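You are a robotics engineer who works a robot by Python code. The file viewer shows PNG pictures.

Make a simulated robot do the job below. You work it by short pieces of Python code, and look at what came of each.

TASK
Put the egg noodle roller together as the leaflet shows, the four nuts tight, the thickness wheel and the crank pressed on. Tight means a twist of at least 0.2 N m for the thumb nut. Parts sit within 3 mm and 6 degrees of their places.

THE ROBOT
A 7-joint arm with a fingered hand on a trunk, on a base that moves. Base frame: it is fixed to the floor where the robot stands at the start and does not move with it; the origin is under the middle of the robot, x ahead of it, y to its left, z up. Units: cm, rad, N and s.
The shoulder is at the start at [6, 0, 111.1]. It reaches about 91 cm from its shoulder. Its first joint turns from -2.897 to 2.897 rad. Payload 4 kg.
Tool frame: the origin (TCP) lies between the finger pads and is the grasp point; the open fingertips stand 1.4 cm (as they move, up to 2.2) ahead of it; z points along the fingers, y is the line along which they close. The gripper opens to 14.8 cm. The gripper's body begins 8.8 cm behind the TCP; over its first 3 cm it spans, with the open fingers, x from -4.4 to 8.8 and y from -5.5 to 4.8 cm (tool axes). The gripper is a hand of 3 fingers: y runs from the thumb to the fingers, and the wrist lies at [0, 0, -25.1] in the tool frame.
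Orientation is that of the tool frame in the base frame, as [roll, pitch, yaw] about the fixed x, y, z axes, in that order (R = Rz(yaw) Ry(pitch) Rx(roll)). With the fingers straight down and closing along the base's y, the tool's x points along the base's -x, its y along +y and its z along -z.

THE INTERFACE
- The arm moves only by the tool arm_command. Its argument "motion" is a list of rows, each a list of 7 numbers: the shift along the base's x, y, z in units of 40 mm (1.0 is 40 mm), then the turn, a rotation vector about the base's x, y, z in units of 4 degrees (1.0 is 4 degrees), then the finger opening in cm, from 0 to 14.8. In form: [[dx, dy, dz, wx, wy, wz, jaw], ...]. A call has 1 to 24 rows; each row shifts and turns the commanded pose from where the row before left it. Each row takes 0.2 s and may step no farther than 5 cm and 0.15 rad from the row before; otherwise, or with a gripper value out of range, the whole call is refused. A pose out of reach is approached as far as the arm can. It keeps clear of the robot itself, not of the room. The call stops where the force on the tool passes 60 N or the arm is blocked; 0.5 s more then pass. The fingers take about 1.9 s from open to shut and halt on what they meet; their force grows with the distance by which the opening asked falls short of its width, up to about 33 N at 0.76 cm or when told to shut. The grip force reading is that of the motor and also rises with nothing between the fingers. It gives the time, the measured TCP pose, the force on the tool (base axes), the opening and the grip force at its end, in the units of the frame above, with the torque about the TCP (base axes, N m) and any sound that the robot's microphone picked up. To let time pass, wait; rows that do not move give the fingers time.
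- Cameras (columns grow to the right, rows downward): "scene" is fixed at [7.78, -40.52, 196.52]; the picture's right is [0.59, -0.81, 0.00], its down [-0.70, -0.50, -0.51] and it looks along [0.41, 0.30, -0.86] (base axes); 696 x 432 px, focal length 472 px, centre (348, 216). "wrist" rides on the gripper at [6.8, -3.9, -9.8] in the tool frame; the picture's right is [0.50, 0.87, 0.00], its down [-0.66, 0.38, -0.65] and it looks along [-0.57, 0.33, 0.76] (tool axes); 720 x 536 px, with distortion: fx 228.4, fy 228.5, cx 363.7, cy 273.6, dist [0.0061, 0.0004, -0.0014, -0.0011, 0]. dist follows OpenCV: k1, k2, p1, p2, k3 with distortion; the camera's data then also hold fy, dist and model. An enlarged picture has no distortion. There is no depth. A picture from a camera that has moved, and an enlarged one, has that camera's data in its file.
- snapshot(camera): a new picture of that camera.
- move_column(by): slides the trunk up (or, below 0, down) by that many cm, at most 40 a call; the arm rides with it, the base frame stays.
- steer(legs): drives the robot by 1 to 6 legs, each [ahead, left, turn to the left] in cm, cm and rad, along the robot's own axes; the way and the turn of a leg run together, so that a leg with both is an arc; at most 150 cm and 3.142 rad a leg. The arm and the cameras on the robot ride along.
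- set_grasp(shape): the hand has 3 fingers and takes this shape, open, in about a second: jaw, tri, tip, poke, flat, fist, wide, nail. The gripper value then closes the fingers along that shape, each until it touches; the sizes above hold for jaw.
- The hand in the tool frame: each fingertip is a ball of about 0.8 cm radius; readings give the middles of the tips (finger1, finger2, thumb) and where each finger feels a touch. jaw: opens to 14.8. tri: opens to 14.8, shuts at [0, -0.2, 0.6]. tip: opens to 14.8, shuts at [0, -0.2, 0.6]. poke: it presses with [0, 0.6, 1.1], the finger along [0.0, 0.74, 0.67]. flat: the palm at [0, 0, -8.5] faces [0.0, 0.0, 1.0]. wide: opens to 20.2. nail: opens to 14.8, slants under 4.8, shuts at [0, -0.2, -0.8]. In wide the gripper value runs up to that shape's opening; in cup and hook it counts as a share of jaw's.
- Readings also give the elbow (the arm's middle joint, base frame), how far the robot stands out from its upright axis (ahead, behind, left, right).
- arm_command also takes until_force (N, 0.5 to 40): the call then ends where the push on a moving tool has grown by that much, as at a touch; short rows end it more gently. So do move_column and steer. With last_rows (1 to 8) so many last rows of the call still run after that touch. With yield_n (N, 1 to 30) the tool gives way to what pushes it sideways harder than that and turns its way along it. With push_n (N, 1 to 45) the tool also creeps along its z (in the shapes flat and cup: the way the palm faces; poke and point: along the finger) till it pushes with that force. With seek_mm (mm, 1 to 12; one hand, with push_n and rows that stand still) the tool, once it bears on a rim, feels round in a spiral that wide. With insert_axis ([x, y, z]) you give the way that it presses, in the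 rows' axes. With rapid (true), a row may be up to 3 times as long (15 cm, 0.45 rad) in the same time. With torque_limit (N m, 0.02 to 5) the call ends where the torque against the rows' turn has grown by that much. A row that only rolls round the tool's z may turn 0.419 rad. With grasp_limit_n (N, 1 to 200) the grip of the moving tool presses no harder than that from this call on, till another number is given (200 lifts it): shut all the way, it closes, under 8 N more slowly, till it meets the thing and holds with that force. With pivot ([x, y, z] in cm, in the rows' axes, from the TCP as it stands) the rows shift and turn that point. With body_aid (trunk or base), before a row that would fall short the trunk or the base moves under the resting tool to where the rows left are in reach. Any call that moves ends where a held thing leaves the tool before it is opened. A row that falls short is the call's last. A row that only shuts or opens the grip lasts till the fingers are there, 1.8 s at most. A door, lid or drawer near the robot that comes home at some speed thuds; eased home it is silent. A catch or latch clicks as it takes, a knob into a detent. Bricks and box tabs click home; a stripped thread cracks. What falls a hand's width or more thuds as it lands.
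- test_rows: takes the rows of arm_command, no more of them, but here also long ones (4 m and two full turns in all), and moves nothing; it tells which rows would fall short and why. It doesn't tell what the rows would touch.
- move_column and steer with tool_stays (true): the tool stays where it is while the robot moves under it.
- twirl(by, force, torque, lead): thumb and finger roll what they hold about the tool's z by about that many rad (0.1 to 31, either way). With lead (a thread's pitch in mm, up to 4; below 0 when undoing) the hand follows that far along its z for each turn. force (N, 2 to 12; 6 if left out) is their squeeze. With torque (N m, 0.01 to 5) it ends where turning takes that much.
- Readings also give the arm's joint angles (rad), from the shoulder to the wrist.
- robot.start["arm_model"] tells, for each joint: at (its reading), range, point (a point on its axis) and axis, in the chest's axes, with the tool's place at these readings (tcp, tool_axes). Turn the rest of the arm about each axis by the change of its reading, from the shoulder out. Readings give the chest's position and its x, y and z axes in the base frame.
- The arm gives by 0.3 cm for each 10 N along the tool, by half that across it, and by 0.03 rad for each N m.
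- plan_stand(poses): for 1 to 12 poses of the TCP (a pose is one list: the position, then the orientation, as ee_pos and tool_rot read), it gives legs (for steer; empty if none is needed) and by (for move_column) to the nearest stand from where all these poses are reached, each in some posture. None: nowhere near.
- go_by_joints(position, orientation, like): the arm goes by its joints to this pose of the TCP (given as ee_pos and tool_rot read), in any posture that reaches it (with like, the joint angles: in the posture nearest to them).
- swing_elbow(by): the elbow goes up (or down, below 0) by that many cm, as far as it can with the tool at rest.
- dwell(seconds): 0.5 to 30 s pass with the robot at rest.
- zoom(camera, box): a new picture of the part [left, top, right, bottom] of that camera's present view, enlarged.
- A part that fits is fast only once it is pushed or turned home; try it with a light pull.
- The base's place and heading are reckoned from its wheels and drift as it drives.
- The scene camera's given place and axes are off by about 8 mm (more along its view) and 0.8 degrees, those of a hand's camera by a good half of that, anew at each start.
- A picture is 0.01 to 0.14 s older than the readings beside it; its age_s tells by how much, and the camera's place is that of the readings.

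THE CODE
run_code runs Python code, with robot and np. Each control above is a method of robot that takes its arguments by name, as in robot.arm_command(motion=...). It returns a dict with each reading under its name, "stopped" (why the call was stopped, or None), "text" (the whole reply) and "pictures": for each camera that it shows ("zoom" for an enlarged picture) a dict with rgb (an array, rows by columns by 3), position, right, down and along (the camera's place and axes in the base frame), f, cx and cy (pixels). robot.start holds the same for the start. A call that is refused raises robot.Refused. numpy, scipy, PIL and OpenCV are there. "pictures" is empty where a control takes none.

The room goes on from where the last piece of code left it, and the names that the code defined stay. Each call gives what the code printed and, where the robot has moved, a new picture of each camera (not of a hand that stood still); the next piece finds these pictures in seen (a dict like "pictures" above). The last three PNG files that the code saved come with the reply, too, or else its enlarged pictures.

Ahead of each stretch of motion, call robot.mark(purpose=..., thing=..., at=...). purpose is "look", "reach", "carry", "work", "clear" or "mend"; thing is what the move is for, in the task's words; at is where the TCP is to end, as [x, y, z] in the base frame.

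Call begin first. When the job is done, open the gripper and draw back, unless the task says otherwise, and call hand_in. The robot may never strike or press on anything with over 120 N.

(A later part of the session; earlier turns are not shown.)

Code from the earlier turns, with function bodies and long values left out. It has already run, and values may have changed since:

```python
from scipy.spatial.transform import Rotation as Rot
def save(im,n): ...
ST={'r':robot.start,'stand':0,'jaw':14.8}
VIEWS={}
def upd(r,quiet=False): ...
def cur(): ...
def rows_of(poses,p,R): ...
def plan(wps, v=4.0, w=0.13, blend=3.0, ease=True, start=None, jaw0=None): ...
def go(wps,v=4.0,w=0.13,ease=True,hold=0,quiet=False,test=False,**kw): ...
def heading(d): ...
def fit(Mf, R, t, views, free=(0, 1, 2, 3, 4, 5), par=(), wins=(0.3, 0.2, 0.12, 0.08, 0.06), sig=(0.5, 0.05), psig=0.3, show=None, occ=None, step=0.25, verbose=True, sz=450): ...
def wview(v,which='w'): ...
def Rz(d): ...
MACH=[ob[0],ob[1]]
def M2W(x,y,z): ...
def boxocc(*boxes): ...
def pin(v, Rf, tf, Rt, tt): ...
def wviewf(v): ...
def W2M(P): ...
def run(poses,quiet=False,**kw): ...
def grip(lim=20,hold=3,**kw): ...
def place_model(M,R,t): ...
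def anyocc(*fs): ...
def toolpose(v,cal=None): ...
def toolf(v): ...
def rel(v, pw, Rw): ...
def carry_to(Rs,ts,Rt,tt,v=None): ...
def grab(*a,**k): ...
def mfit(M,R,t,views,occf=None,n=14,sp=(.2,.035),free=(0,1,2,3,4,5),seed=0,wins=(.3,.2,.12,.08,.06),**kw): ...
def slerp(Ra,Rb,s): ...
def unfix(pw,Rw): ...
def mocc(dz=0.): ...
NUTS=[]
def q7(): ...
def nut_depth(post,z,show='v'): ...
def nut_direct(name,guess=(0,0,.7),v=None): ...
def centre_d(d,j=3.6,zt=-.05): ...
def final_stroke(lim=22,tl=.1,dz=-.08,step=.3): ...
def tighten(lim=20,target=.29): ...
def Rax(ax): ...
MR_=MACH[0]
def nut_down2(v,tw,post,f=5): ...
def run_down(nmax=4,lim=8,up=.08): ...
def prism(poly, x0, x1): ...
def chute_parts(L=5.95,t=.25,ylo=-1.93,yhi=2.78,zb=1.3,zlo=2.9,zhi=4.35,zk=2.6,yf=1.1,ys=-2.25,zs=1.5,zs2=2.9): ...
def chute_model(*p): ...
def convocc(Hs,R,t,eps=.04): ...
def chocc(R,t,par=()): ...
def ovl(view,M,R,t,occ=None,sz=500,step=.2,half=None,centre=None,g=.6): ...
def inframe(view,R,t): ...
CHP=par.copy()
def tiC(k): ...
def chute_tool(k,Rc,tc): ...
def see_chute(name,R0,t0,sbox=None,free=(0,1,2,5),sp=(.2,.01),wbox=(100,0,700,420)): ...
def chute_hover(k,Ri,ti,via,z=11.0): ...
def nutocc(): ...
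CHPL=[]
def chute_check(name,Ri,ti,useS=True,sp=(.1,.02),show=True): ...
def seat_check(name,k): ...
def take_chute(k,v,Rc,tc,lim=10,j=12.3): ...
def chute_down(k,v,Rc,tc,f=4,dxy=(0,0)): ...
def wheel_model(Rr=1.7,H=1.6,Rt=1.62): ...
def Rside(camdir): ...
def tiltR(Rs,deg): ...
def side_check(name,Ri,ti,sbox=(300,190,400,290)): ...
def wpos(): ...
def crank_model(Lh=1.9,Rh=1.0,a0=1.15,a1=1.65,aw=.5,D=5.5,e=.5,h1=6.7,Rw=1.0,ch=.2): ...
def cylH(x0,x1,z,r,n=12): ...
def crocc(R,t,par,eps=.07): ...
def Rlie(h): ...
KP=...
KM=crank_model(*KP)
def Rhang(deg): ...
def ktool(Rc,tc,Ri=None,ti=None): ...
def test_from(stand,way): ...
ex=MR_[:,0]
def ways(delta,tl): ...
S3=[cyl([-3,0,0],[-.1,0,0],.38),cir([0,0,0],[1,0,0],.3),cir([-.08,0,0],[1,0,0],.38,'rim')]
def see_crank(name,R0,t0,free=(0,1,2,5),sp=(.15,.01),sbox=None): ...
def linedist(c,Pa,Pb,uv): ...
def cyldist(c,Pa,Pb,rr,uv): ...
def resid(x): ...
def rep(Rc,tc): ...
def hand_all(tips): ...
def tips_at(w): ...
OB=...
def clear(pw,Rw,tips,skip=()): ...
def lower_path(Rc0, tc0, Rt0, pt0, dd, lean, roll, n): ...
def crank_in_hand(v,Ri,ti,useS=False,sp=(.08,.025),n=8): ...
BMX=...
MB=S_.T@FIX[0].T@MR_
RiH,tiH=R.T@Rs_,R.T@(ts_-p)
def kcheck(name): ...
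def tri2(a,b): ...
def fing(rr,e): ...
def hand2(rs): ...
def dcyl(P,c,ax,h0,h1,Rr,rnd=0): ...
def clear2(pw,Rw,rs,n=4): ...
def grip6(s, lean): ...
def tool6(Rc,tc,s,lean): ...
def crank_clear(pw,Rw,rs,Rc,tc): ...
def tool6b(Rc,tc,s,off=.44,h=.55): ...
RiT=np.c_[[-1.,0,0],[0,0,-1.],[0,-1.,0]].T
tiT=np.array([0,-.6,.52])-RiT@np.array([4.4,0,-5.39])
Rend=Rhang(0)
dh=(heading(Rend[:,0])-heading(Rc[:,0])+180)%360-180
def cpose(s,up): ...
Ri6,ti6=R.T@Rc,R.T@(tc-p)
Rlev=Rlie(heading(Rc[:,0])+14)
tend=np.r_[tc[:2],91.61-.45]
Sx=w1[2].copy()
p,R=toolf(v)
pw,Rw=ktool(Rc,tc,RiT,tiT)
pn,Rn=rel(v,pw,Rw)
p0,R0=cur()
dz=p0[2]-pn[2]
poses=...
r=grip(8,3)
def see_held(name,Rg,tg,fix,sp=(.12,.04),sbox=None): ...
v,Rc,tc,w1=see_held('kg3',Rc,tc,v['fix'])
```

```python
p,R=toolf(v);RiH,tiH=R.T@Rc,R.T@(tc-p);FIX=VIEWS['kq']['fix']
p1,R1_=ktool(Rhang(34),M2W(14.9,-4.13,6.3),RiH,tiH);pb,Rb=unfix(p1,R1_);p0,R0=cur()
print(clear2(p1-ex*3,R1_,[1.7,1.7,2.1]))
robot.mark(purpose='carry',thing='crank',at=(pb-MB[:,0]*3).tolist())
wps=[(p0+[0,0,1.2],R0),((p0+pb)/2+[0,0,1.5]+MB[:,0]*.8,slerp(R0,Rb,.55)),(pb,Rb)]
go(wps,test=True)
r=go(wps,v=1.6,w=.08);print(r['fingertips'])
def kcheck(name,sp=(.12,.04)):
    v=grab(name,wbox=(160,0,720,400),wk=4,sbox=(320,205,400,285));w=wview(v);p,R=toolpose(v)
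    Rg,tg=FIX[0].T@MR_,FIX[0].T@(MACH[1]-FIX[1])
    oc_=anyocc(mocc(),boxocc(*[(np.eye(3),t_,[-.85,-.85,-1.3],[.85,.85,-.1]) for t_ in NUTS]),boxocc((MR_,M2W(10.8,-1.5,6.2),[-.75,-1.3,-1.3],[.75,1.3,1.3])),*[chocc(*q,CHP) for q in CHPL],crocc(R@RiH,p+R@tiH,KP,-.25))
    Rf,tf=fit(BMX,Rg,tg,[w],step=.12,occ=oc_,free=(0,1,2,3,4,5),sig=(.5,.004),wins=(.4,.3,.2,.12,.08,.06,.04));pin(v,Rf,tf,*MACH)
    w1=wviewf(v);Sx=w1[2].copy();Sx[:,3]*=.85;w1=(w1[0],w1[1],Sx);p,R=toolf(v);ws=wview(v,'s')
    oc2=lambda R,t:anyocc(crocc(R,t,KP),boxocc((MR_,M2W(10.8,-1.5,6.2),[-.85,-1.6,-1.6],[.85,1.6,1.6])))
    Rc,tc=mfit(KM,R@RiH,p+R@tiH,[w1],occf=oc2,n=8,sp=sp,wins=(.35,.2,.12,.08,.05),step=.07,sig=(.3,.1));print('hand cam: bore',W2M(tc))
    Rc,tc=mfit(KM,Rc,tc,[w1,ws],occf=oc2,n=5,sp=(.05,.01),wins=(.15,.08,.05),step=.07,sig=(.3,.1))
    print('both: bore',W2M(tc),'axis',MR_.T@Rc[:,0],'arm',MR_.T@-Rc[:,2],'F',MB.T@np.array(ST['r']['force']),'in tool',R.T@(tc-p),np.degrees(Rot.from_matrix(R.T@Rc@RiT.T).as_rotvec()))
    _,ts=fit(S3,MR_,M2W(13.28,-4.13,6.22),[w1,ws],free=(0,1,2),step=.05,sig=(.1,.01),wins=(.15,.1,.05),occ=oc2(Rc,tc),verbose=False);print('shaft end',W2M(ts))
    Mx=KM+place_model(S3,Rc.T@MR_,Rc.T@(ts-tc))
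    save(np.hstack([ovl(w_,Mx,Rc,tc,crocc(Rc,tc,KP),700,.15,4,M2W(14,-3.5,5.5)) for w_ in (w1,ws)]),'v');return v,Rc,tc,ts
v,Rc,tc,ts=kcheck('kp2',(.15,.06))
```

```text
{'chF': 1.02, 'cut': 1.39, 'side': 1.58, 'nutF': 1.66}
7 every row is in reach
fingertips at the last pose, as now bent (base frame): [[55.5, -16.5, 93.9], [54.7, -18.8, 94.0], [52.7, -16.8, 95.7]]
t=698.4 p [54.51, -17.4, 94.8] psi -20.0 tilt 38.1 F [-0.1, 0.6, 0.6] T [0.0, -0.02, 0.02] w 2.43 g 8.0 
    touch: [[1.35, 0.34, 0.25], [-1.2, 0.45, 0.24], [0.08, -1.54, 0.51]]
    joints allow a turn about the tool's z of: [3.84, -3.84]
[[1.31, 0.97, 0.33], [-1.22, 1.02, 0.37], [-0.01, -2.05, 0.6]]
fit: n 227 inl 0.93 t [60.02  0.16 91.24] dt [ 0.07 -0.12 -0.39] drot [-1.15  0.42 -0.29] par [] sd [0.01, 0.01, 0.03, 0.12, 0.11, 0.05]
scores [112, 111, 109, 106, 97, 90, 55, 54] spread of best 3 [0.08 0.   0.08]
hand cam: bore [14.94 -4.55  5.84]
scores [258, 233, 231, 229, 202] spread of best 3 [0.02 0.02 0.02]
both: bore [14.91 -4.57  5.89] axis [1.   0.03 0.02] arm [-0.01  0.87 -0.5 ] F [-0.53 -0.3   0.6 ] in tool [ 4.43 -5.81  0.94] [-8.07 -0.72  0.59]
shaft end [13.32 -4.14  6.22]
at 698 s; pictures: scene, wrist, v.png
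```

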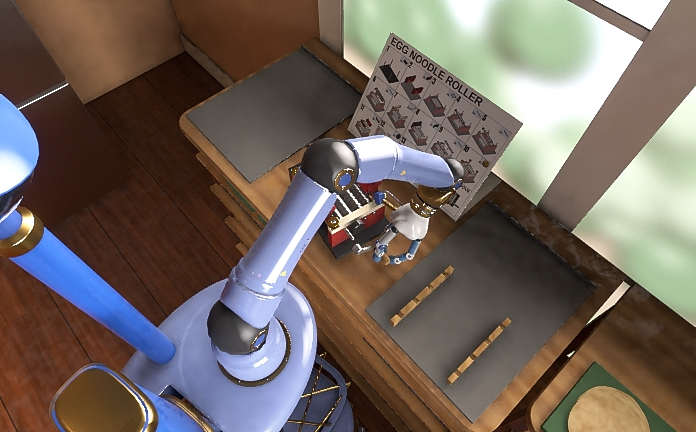

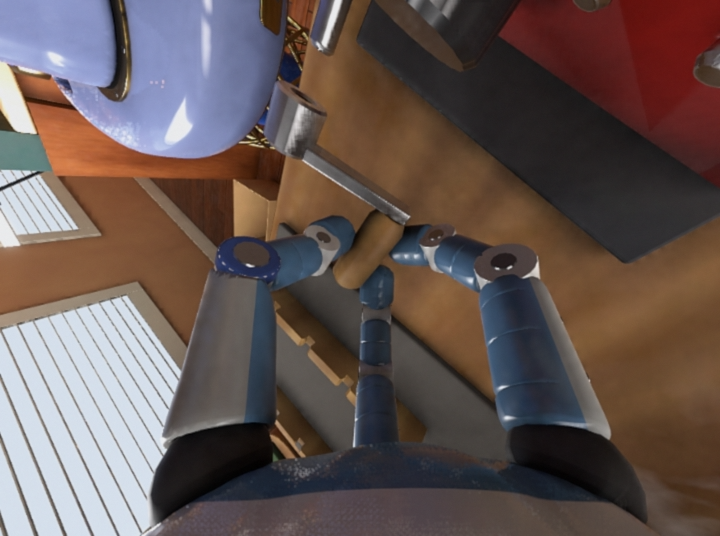

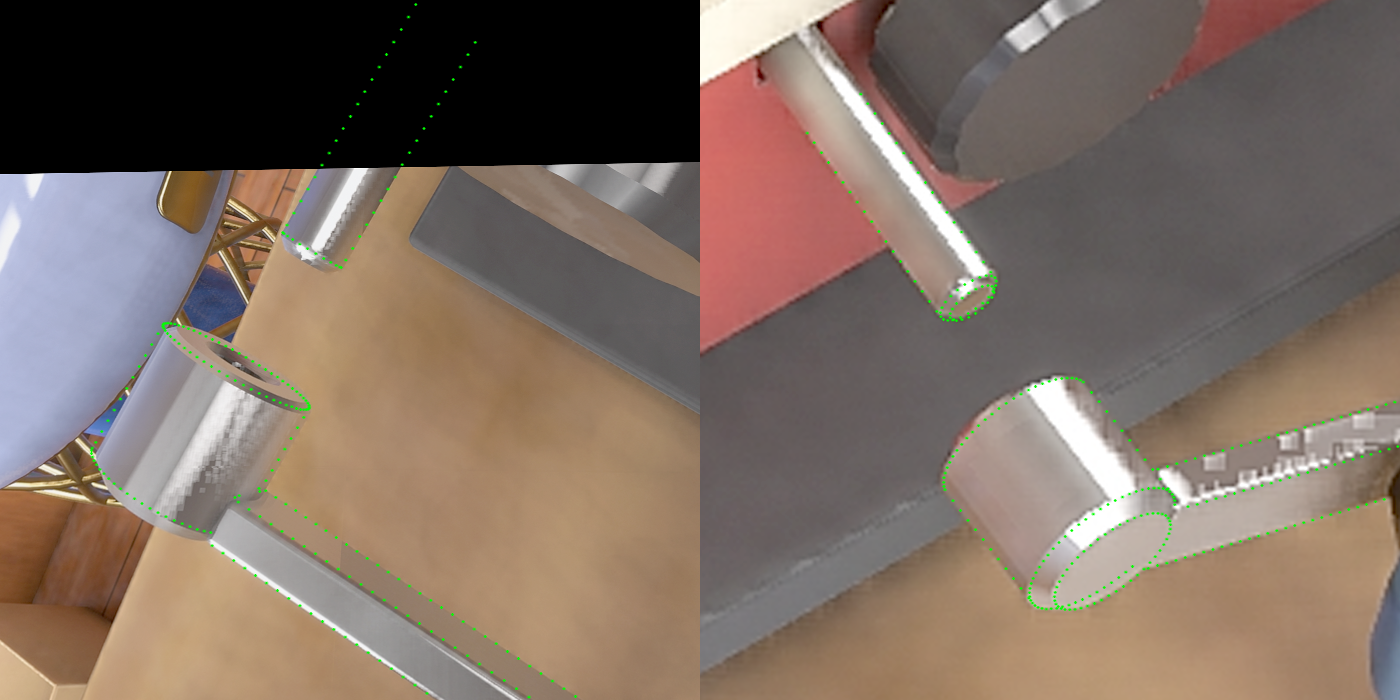

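```python
def kaim(v,Rc,tc,ts,gap):
    a=np.cross(Rc[:,0],ex);Rt=Rot.from_rotvec(a).as_matrix()@Rc
    return carry_to(Rc,tc,Rt,ts+ex*gap,v)
FIX=v['fix'];p,R=toolf(v);RiH,tiH=R.T@Rc,R.T@(tc-p)
pn,Rn=kaim(v,Rc,tc,ts,.3);p0,R0=cur();robot.mark(purpose='work',thing='crank',at=(pn-MB[:,0]*1.5).tolist())
e=MB[:,0];lat=(pn-p0)-e*((pn-p0)@e);ax_=e*((pn-p0)@e)
r=run([(p0+lat*a+ax_*b,slerp(R0,Rn,a),0) for a,b in((.4,.2),(.8,.5),(1,.8),(1,1),(1,1))]);print(r['fingertips'])
v,Rc,tc,ts=kcheck('kp3',(.06,.02))
print('bore - shaft',MR_.T@(tc-ts))
```

```text
t=699.5 p [55.11, -16.43, 95.09] psi -20.8 tilt 37.9 F [0.3, -0.7, -0.1] T [-0.01, 0.02, -0.04] w 2.4 g 7.9 
    touch: [[1.16, 0.41, 0.26], [-1.15, 0.34, 0.47], [0.0, -1.51, 0.49]]
    joints allow a turn about the tool's z of: [3.665, -4.014]
[[1.25, 1.05, 0.45], [-1.22, 1.02, 0.37], [-0.01, -2.05, 0.6]]
fit: n 375 inl 0.89 t [60.05  0.1  91.35] dt [ 0.03 -0.06  0.11] drot [ 0.27 -0.08 -0.1 ] par [] sd [0.01, 0.0, 0.02, 0.07, 0.11, 0.04]
scores [115, 114, 114, 114, 113, 109, 101, 99] spread of best 3 [0.02 0.   0.01]
hand cam: bore [13.66 -4.13  6.2 ]
scores [260, 252, 230, 229, 163] spread of best 3 [0.03 0.02 0.01]
both: bore [13.62 -4.11  6.27] axis [ 1. -0.  0.] arm [ 0.    0.86 -0.51] F [ 0.55  0.52 -0.1 ] in tool [ 4.43 -5.81  0.9 ] [-7.37 -0.43  0.54]
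shaft end [13.34 -4.14  6.22]
bore - shaft [0.28 0.03 0.05]
at 700 s; pictures: scene, wrist, v.png
```

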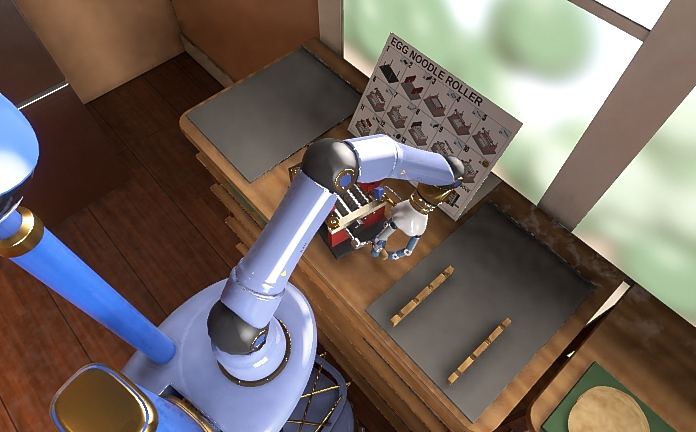

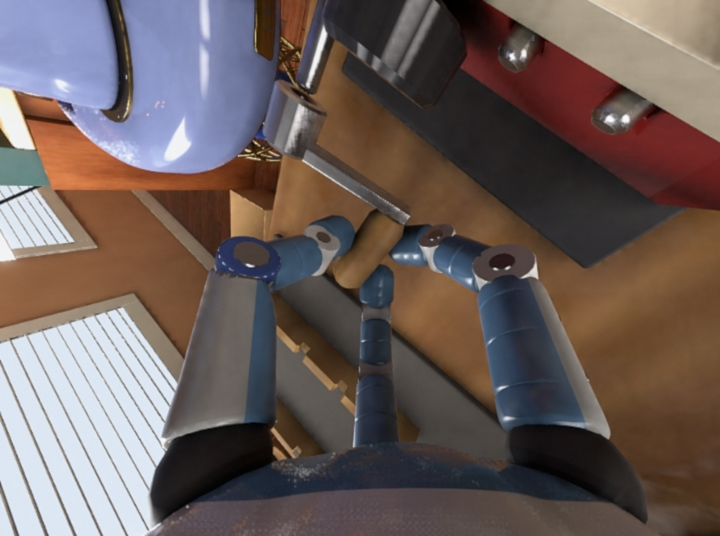

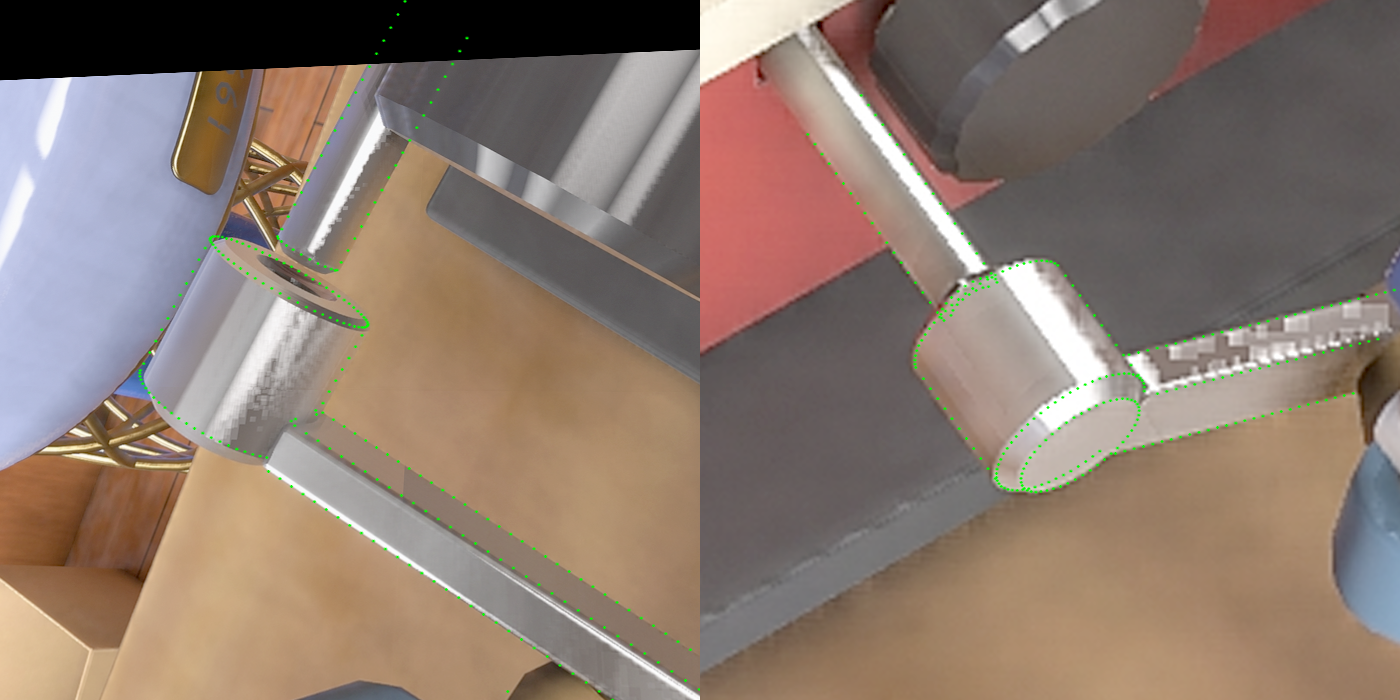

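```python
FIX=v['fix'];p,R=toolf(v);RiH,tiH=R.T@Rc,R.T@(tc-p)
def slide(d,step=.13,off=(0,0,0),f=3):
    n=int(np.ceil(d/step));s=(MB@np.array(off)-MB[:,0]*d)/n/4
    return upd(robot.arm_command(motion=[[*map(float,s),0,0,0,0]]*n,until_force=f))
r=slide(.85,off=(0,-.02,-.03));print(r['fingertips'])
v,Rc,tc,ts=kcheck('kp4',(.06,.02))
```

```text
t=701.2 p [55.41, -15.69, 95.05] psi -20.8 tilt 37.9 F [0.2, 0.1, -0.4] T [-0.03, 0.04, 0.0] w 2.25 g 8.2 
    touch: [[1.12, 0.39, 0.31], [-1.0, 0.35, 0.28], [-0.01, -1.55, 0.35]]
    joints allow a turn about the tool's z of: [3.665, -4.014]
[[1.05, 0.95, 0.3], [-1.04, 0.91, 0.28], [0.02, -1.87, 0.64]]
fit: n 354 inl 0.90 t [60.04  0.14 91.53] dt [-0.01  0.04  0.18] drot [ 1.26 -0.55 -0.03] par [] sd [0.01, 0.01, 0.04, 0.11, 0.15, 0.04]
scores [120, 117, 116, 113, 112, 109, 105, 93] spread of best 3 [0.04 0.   0.02]
hand cam: bore [12.78 -4.11  6.27]
scores [216, 213, 180, 179, 176] spread of best 3 [0.06 0.02 0.12]
both: bore [12.83 -4.17  6.14] axis [1.   0.01 0.02] arm [ 0.    0.88 -0.48] F [-0.16  0.16 -0.4 ] in tool [ 4.3  -5.75  1.17] [-8.99 -0.71 -0.26]
shaft end [13.28 -4.16  6.27]
at 701 s; pictures: scene, wrist, v.png
```

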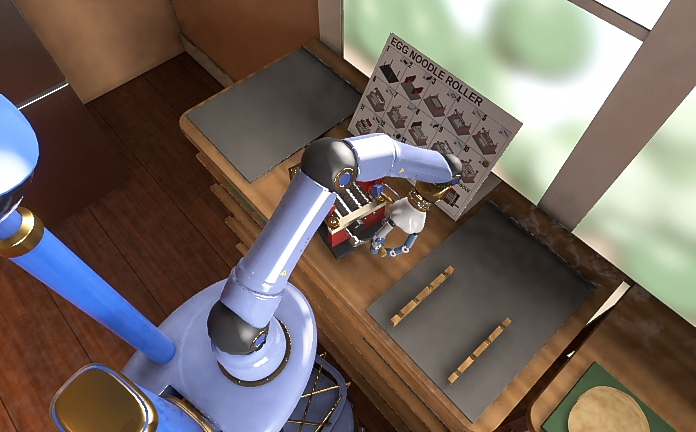

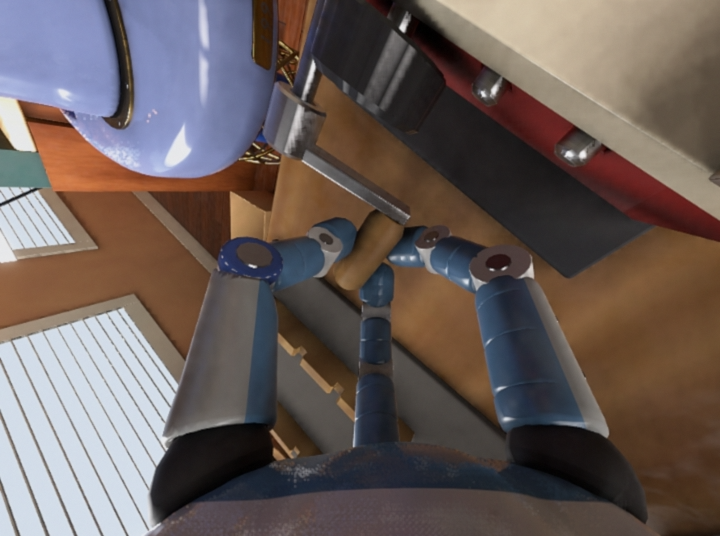

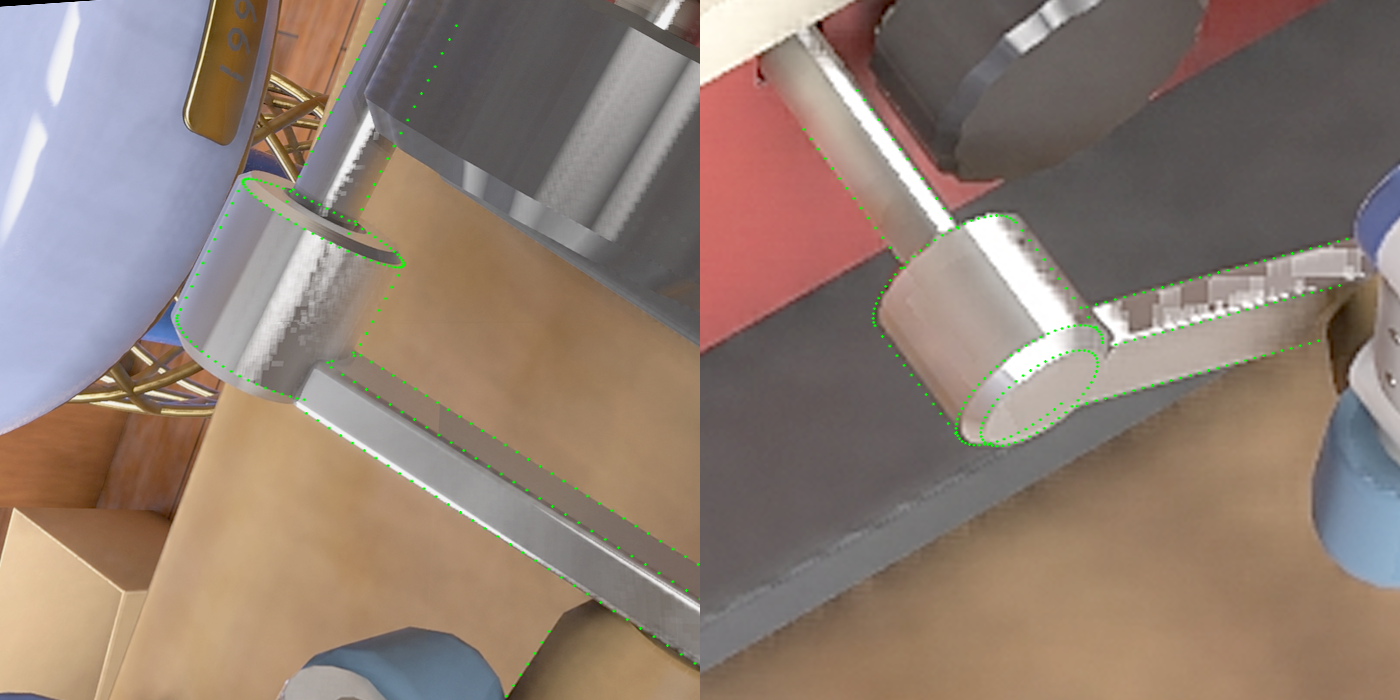

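```python
import inspect
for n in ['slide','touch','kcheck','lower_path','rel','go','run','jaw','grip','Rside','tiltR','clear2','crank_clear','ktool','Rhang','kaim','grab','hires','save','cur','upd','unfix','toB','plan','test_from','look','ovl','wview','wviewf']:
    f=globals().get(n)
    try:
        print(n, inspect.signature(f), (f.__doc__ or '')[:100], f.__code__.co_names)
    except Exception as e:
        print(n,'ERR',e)
print(cur())
print({k:ST[k] for k in ST if k not in('text','pictures')} if isinstance(ST,dict) else ST)
```

```text
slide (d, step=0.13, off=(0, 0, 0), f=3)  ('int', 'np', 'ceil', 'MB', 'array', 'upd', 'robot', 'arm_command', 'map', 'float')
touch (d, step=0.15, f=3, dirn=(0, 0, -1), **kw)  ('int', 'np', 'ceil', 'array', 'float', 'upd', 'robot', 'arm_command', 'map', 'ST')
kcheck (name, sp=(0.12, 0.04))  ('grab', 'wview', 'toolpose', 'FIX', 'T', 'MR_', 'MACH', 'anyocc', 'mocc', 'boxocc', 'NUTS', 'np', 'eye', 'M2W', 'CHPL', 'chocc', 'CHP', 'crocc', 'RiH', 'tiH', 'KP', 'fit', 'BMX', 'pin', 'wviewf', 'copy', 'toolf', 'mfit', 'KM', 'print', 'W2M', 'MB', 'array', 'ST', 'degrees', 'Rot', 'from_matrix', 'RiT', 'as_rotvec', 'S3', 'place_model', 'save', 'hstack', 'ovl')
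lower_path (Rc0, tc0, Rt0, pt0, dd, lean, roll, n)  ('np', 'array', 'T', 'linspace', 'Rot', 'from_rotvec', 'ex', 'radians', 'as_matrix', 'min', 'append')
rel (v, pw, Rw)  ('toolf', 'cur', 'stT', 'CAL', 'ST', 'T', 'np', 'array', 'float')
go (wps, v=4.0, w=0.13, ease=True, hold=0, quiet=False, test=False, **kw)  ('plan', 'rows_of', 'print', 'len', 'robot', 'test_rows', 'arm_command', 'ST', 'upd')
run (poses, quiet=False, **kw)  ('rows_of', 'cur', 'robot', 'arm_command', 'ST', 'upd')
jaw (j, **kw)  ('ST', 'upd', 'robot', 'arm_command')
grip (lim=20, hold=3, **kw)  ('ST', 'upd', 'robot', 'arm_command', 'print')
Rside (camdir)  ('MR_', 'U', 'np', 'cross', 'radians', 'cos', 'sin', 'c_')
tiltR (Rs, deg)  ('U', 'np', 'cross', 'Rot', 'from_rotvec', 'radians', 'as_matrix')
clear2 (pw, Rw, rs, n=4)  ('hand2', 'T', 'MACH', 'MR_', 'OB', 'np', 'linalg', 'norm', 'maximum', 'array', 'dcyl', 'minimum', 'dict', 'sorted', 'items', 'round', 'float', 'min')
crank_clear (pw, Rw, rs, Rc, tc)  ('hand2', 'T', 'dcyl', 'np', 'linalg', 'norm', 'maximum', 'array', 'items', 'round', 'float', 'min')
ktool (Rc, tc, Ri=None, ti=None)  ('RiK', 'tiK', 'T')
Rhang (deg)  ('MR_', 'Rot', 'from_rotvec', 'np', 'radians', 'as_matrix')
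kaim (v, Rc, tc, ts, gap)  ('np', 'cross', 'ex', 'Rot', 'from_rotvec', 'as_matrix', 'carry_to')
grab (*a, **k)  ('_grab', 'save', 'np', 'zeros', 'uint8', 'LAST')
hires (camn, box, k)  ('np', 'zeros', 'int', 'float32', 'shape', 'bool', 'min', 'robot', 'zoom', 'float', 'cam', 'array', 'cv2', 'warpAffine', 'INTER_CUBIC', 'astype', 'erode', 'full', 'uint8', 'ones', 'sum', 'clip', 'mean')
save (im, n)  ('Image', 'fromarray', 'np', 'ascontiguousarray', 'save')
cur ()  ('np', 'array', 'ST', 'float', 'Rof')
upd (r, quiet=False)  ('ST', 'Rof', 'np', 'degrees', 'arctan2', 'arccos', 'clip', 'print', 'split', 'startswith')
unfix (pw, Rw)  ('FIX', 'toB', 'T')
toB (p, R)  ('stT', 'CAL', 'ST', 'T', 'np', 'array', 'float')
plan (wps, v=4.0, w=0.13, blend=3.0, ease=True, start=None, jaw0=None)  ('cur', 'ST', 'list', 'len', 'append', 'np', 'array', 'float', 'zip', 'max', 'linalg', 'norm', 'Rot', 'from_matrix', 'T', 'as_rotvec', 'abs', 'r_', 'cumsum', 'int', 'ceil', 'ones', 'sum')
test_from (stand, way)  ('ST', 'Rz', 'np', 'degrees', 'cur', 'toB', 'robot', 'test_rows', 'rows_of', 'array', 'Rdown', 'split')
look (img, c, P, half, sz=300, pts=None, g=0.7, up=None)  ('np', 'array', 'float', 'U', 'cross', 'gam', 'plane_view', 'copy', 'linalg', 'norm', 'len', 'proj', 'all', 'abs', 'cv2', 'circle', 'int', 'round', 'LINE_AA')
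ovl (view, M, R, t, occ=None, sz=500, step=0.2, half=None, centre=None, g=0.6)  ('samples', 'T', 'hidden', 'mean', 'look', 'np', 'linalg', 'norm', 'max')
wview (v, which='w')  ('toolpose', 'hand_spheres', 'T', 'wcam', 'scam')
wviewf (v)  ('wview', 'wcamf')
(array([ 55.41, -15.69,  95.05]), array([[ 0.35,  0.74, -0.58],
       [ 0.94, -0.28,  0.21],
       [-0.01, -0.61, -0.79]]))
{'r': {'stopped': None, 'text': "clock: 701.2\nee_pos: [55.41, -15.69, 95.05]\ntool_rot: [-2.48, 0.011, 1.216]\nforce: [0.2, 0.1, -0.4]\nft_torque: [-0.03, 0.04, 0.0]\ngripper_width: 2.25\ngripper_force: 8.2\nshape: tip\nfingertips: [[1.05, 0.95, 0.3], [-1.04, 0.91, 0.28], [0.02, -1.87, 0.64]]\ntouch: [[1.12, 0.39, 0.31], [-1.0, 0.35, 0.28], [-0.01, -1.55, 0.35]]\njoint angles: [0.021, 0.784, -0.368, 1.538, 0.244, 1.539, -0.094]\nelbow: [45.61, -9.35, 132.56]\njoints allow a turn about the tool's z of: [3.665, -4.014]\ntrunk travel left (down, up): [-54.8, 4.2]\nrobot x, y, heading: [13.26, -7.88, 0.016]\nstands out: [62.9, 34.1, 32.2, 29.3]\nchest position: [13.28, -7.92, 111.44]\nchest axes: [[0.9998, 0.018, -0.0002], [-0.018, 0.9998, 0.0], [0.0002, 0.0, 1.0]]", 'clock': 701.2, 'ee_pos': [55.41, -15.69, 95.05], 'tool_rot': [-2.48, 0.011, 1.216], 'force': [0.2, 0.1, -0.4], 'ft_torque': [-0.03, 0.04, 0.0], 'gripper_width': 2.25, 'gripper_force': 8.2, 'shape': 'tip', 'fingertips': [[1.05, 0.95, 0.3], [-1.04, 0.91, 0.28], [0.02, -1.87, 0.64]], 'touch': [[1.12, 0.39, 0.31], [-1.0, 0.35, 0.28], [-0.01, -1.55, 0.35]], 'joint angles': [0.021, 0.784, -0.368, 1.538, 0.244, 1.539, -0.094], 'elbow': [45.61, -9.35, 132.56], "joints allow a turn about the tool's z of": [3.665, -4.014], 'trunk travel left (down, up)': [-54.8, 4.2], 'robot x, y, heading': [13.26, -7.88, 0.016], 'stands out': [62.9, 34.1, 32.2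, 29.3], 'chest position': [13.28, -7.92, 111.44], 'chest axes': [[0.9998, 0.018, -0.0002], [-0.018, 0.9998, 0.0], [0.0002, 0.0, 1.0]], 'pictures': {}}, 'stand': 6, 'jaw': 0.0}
at 701 s; pictures: none, as the robot has not moved
```

```python
v,Rc,tc,ts=kcheck('kp5')
print(MB)
im=seen['wrist']['rgb'] if 'wrist' in seen else None
s=robot.snapshot(camera='wrist')['pictures']['wrist']['rgb']; save(s,'w.png')
s=robot.snapshot(camera='scene')['pictures']['scene']['rgb']; save(s,'s.png')
```

```text
fit: n 353 inl 0.90 t [60.04  0.14 91.54] dt [-0.01  0.04  0.19] drot [ 1.27 -0.55 -0.03] par [] sd [0.01, 0.01, 0.04, 0.11, 0.15, 0.04]
scores [120, 119, 112, 106, 93, 63, 52, 43] spread of best 3 [0.01 0.   0.  ]
hand cam: bore [12.78 -4.11  6.27]
scores [215, 212, 192, 180, 180] spread of best 3 [0.02 0.01 0.05]
both: bore [12.83 -4.18  6.14] axis [1.   0.01 0.02] arm [ 0.    0.88 -0.48] F [-0.16  0.16 -0.4 ] in tool [ 4.3  -5.76  1.17] [-9.07 -0.78 -0.3 ]
shaft end [13.28 -4.15  6.25]
[[-0.34  0.94  0.01]
 [-0.94 -0.34  0.  ]
 [ 0.01 -0.01  1.  ]]
at 701 s; pictures: v.png, w.png.png, s.png.png
```

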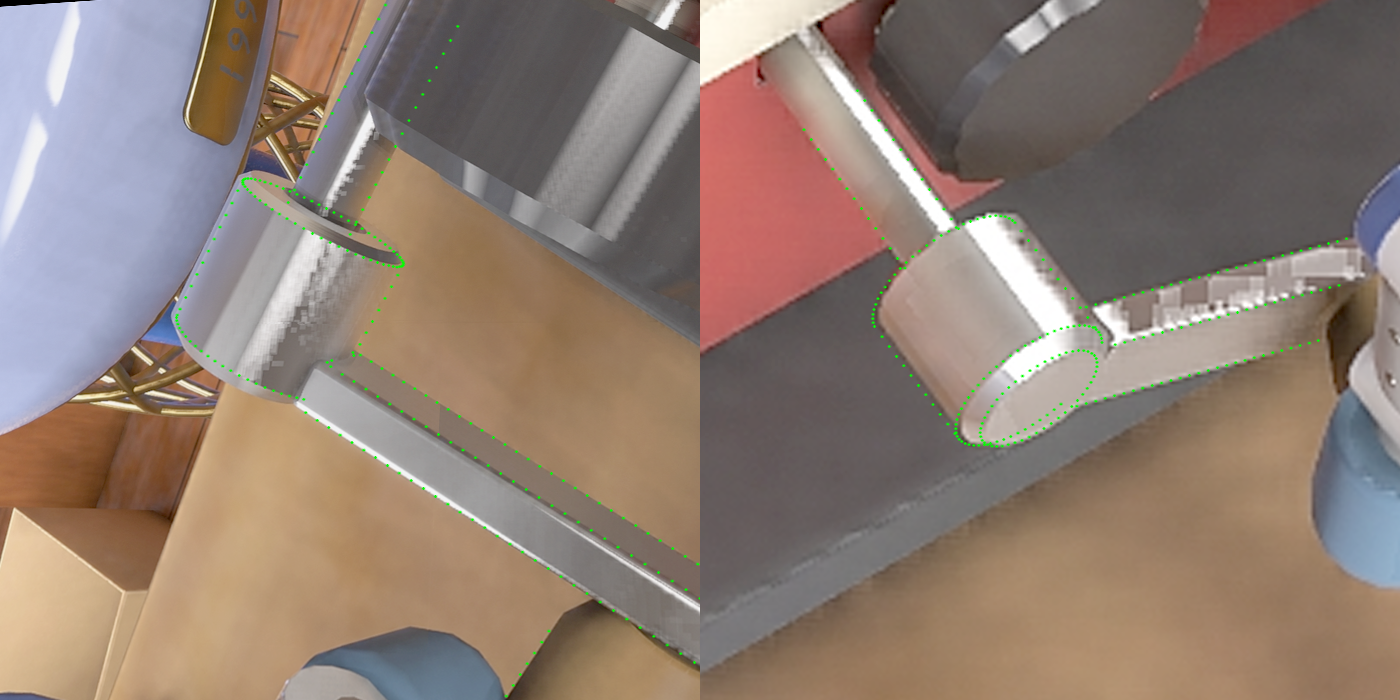

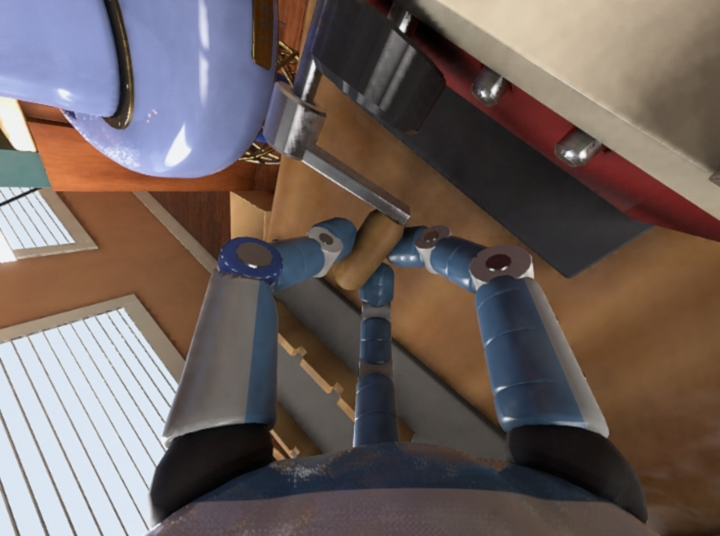

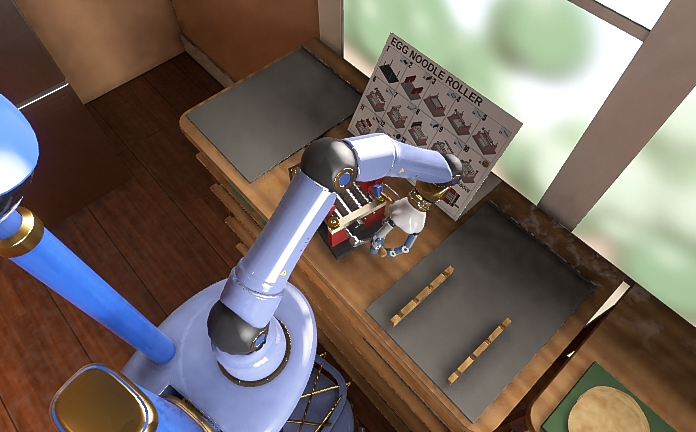

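```python
p,R=cur()
robot.mark(purpose='carry',thing='crank',at=[float(x) for x in p-0.8*MB[:,0]])
r=slide(0.8,step=0.13,f=3)
print(ST['r']['stopped'],ST['r']['force'],ST['r']['fingertips'],ST['r']['ee_pos'])
v,Rc,tc,ts=kcheck('kp6')
```

```text
t=702.9 p [55.69, -14.89, 95.18] psi -20.7 tilt 37.9 F [-0.6, -0.3, 0.1] T [0.0, 0.0, 0.04] w 2.24 g 8.2 
    touch: [[1.04, 0.4, 0.32], [-0.98, 0.49, 0.31], [0.03, -1.46, 0.38]]
    joints allow a turn about the tool's z of: [3.665, -4.014]
None [-0.6, -0.3, 0.1] [[1.02, 0.96, 0.36], [-1.04, 0.91, 0.28], [0.02, -1.87, 0.64]] [55.69, -14.89, 95.18]
fit: n 409 inl 0.75 t [60.02  0.13 91.56] dt [-0.02  0.03  0.21] drot [ 1.2  -0.75 -0.04] par [] sd [0.01, 0.01, 0.03, 0.08, 0.12, 0.05]
scores [101, 98, 90, 84, 75, 68, 62, 43] spread of best 3 [0.1  0.01 0.07]
hand cam: bore [11.99 -4.15  6.35]
scores [229, 156, 156, 155, 137] spread of best 3 [0.03 0.04 0.14]
both: bore [12.04 -4.19  6.19] axis [1.   0.01 0.01] arm [-0.    0.88 -0.48] F [ 0.49 -0.46  0.09] in tool [ 4.25 -5.74  1.17] [-9.25  0.07 -0.56]
shaft end [13.28 -4.15  6.12]
at 703 s; pictures: scene, wrist, v.png
```

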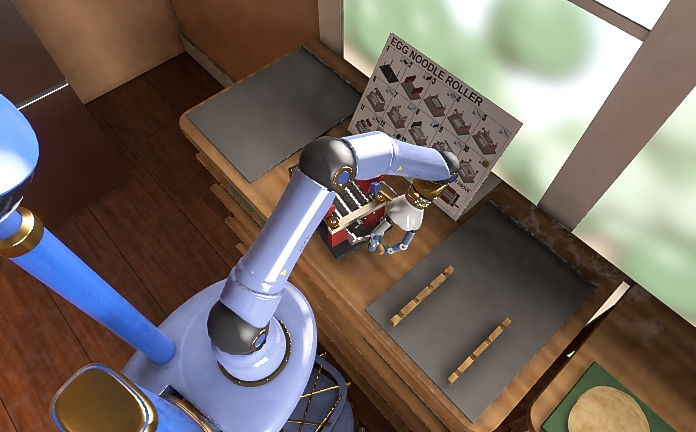

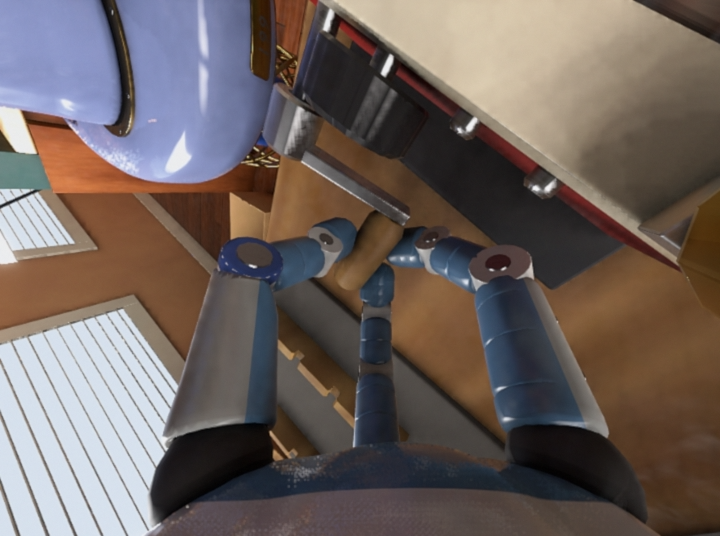

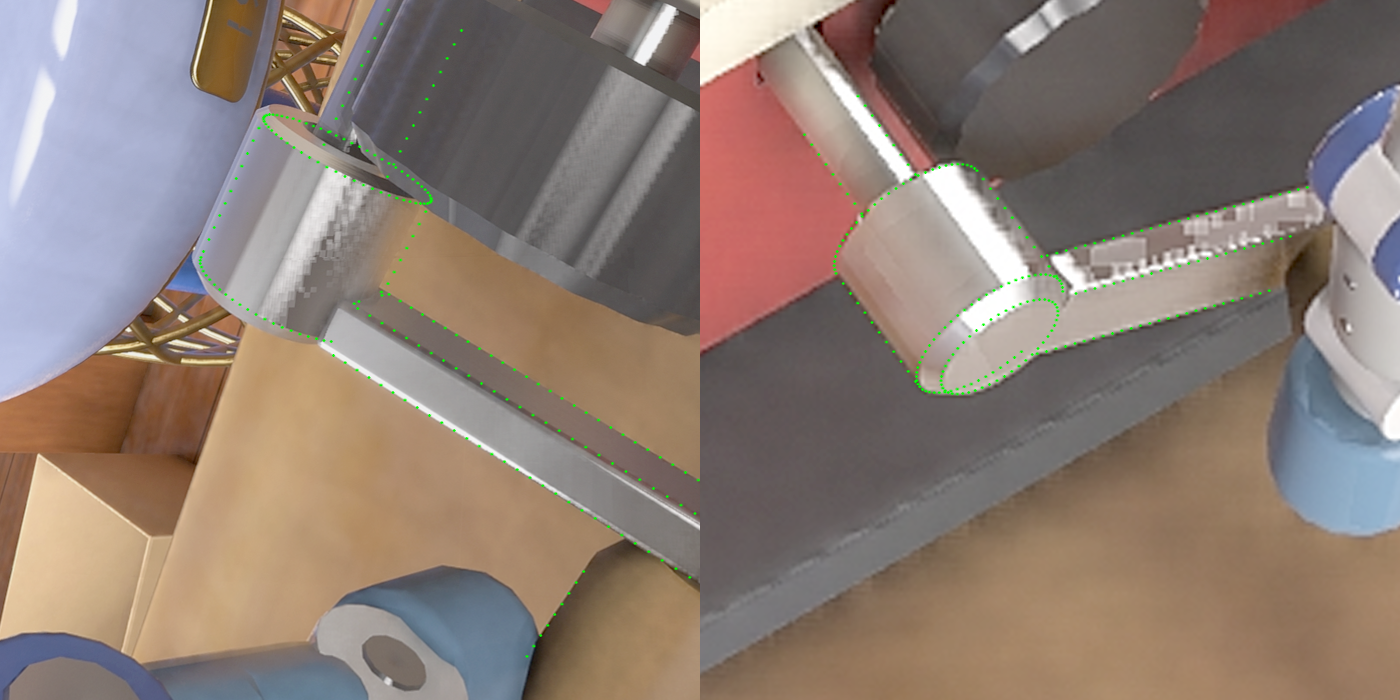

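```python
Rt0,pt0=toolf(v)
print(Rt0.shape if hasattr(Rt0,'shape') else Rt0, pt0)
if np.shape(Rt0)==(3,): Rt0,pt0=pt0,Rt0
print(W2M(pt0), MR_.T@Rt0)
L=lower_path(Rc,tc,Rt0,pt0,28,0,28,4)
print(len(L), [np.shape(x) for x in L[0]])
print(L[-1])
```

```text
(3,) [[ 0.36  0.73 -0.58]
 [ 0.93 -0.29  0.21]
 [-0.01 -0.62 -0.79]]
[16.32  1.06  3.63] [[-1.    0.01  0.01]
 [-0.    0.79 -0.62]
 [-0.01 -0.62 -0.79]]
4 [(3,), (3, 3)]
(array([ 53.41, -14.83,  93.31]), array([[ 0.36,  0.73, -0.58],
       [ 0.93, -0.29,  0.21],
       [-0.01, -0.62, -0.79]]))
at 703 s; pictures: none, as the robot has not moved
```

```python
pt0,Rt0=toolf(v)
for dd in (24,28,32,36):
    L=lower_path(Rc,tc,Rt0,pt0,dd,0,dd,4)
    pw,Rw=L[-1]
    Rcn=Rot.from_rotvec(-ex*np.radians(dd)).as_matrix()@Rc
    print(dd,W2M(pw), MR_.T@(-Rcn[:,2]))
    for rs in ([1.4,1.4,1.9],[2.2,2.2,2.4],[3.0,3.0,3.0]):
        print('   ',rs,clear2(pw,Rw,rs),crank_clear(pw,Rw,rs,Rcn,tc))
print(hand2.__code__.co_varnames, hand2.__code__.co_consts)
print(OB.keys() if hasattr(OB,'keys') else OB)
```

```text
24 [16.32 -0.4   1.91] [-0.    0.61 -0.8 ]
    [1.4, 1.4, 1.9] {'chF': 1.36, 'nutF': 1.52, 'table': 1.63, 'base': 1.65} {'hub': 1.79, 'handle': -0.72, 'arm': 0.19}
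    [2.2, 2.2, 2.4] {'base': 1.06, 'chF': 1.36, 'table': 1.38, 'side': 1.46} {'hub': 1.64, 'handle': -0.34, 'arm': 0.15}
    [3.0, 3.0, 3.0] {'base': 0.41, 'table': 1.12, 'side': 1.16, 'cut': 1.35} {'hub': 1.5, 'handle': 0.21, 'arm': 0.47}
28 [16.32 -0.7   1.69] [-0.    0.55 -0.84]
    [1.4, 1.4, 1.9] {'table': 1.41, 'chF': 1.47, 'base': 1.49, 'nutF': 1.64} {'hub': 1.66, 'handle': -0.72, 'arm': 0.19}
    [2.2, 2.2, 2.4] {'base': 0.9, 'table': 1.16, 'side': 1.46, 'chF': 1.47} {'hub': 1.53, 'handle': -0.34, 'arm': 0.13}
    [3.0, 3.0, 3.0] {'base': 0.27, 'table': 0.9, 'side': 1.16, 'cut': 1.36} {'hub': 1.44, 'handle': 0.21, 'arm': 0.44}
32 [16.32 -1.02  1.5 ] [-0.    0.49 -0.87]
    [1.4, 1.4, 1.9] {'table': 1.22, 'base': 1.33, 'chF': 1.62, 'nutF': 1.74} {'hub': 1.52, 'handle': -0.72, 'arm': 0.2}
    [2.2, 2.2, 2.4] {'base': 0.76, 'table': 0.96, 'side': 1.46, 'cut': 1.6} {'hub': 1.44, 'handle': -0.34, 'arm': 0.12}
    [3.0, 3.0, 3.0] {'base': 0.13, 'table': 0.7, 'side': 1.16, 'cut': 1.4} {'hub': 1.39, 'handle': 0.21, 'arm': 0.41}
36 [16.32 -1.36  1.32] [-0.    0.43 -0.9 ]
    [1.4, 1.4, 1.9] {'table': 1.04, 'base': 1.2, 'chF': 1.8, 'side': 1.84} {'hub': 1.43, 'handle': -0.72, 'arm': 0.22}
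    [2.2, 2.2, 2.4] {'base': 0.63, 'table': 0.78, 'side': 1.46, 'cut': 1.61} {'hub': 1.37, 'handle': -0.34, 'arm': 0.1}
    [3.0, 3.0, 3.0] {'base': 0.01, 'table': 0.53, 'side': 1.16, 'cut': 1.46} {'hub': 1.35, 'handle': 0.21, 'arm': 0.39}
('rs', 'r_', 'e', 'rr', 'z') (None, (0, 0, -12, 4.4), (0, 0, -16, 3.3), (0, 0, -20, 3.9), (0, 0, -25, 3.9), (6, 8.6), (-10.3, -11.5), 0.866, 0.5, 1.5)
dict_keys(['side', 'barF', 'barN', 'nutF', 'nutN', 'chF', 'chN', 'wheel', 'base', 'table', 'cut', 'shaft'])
at 703 s; pictures: none, as the robot has not moved
```

```python
L=lower_path(Rc,tc,Rt0,pt0,32,0,32,8)
P=[rel(v,pw,Rw) for pw,Rw in L]
print([np.round(p,2) for p,_ in P]); print(cur()[0])
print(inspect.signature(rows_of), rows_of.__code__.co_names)
poses=[(p,R,0.0) for p,R in P]
try:
    rows=rows_of(poses,cur())
    print(np.round(rows,3))
except Exception as e: print('ERR',e)
```

```text
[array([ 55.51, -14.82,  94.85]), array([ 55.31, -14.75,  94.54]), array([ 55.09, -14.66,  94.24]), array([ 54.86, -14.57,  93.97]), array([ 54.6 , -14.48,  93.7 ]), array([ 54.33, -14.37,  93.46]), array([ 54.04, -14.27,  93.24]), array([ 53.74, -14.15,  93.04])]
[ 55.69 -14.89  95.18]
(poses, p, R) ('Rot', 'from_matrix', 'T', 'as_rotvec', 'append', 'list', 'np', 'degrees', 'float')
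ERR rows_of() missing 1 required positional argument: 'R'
at 703 s; pictures: none, as the robot has not moved
```

```python
rows=rows_of(poses,*cur()); print(np.round(rows,3))
robot.mark(purpose='carry',thing='crank',at=[float(x) for x in P[-1][0]])
r=run(poses,until_force=5,grasp_limit_n=5)
print(ST['r']['stopped'],ST['r']['force'],ST['r']['fingertips'])
save(robot.snapshot(camera='wrist')['pictures']['wrist']['rgb'],'w')
z=robot.zoom(camera='scene',box=[340,205,420,275])['pictures']['zoom']['rgb']; save(z,'z')
```

```text
[[-0.04  0.02 -0.08 -0.    0.   -0.    0.  ]
 [-0.05  0.02 -0.08  0.   -0.    0.    0.  ]
 [-0.06  0.02 -0.07  0.   -0.    0.    0.  ]
 [-0.06  0.02 -0.07  0.    0.   -0.    0.  ]
 [-0.06  0.02 -0.07 -0.   -0.   -0.    0.  ]
 [-0.07  0.03 -0.06  0.    0.   -0.    0.  ]
 [-0.07  0.03 -0.06  0.    0.    0.    0.  ]
 [-0.07  0.03 -0.05 -0.   -0.   -0.    0.  ]]
t=705.0 p [53.81, -14.17, 93.08] psi -20.7 tilt 37.9 F [0.2, -0.9, -2.2] T [-0.02, 0.01, 0.03] w 1.89 g 4.8 
    touch: [[1.17, 0.51, 0.04], [-1.16, 0.49, -0.04], [0.07, -1.28, 0.09]]
    joints allow a turn about the tool's z of: [3.665, -4.014]
None [0.2, -0.9, -2.2] [[1.09, 0.89, 0.39], [-0.99, 0.87, 0.46], [0.03, -1.51, 0.49]]
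at 705 s; pictures: scene, wrist, w.png, z.png
```

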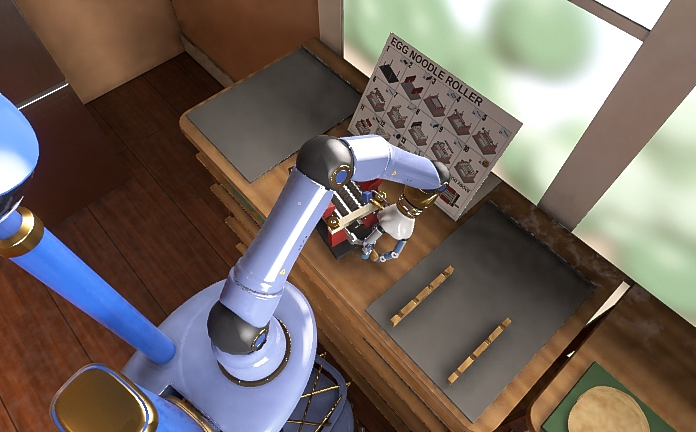

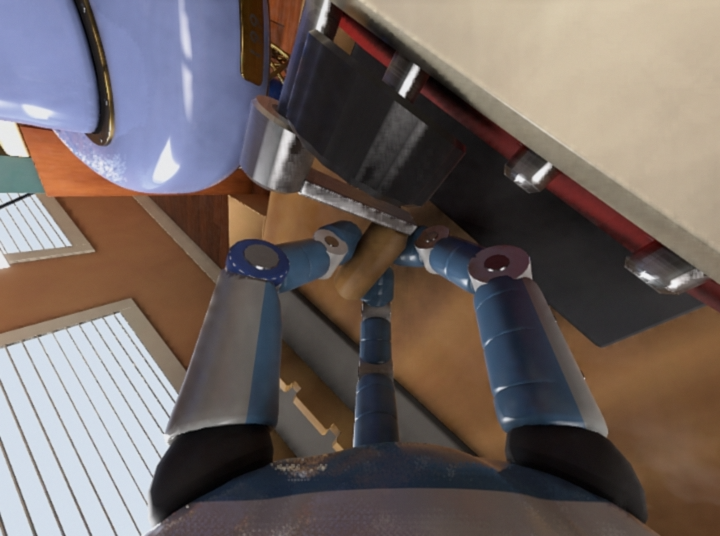

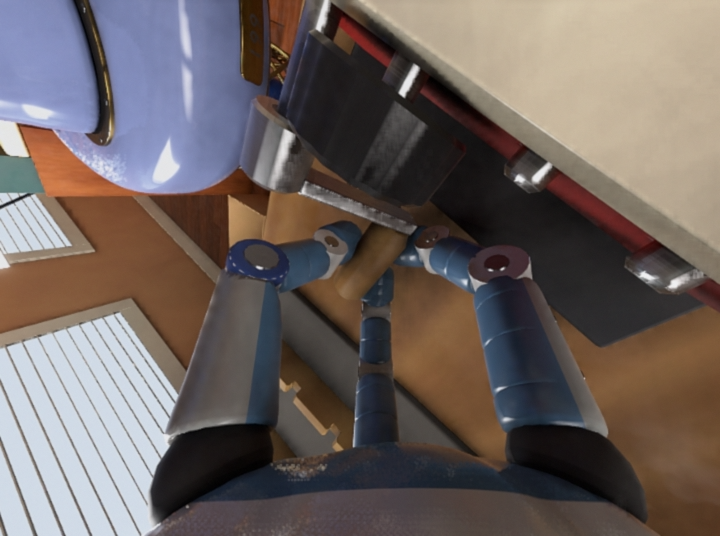

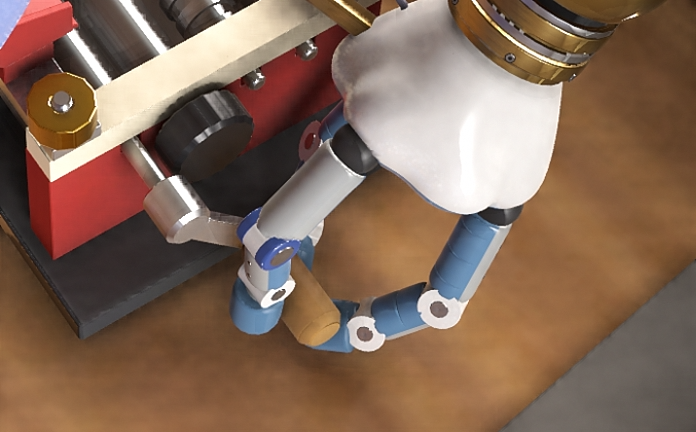

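```python
Rc_old,tc_old,v_old=Rc,tc,v
RiH0,tiH0=RiH.copy(),tiH.copy()
Rcn=Rot.from_rotvec(-ex*np.radians(27)).as_matrix()@Rc
pw,Rw=L[-1]
RiH=Rw.T@Rcn; tiH=Rw.T@(tc-pw)
print(tiH0,tiH)
v,Rc,tc,ts=kcheck('kp7',sp=(0.15,0.07))
```

```text
[ 4.43 -5.81  0.9 ] [ 4.22 -5.42 -1.8 ]
fit: n 342 inl 0.85 t [60.08  0.06 91.65] dt [ 0.03 -0.04  0.3 ] drot [ 1.31 -0.46 -0.09] par [] sd [0.01, 0.01, 0.02, 0.06, 0.1, 0.04]
scores [81, 80, 78, 77, 55, 40, 22, 22] spread of best 3 [0.01 0.   0.01]
hand cam: bore [11.92 -4.23  6.26]
scores [215, 214, 189, 187, 186] spread of best 3 [0.01 0.04 0.02]
both: bore [11.98 -4.21  6.23] axis [1.   0.   0.01] arm [ 0.    0.59 -0.81] F [ 0.76  0.51 -2.2 ] in tool [ 4.2  -5.47 -1.94] [16.22  0.31 -0.3 ]
shaft end [13.29 -4.2   6.2 ]
at 705 s; pictures: v.png
```

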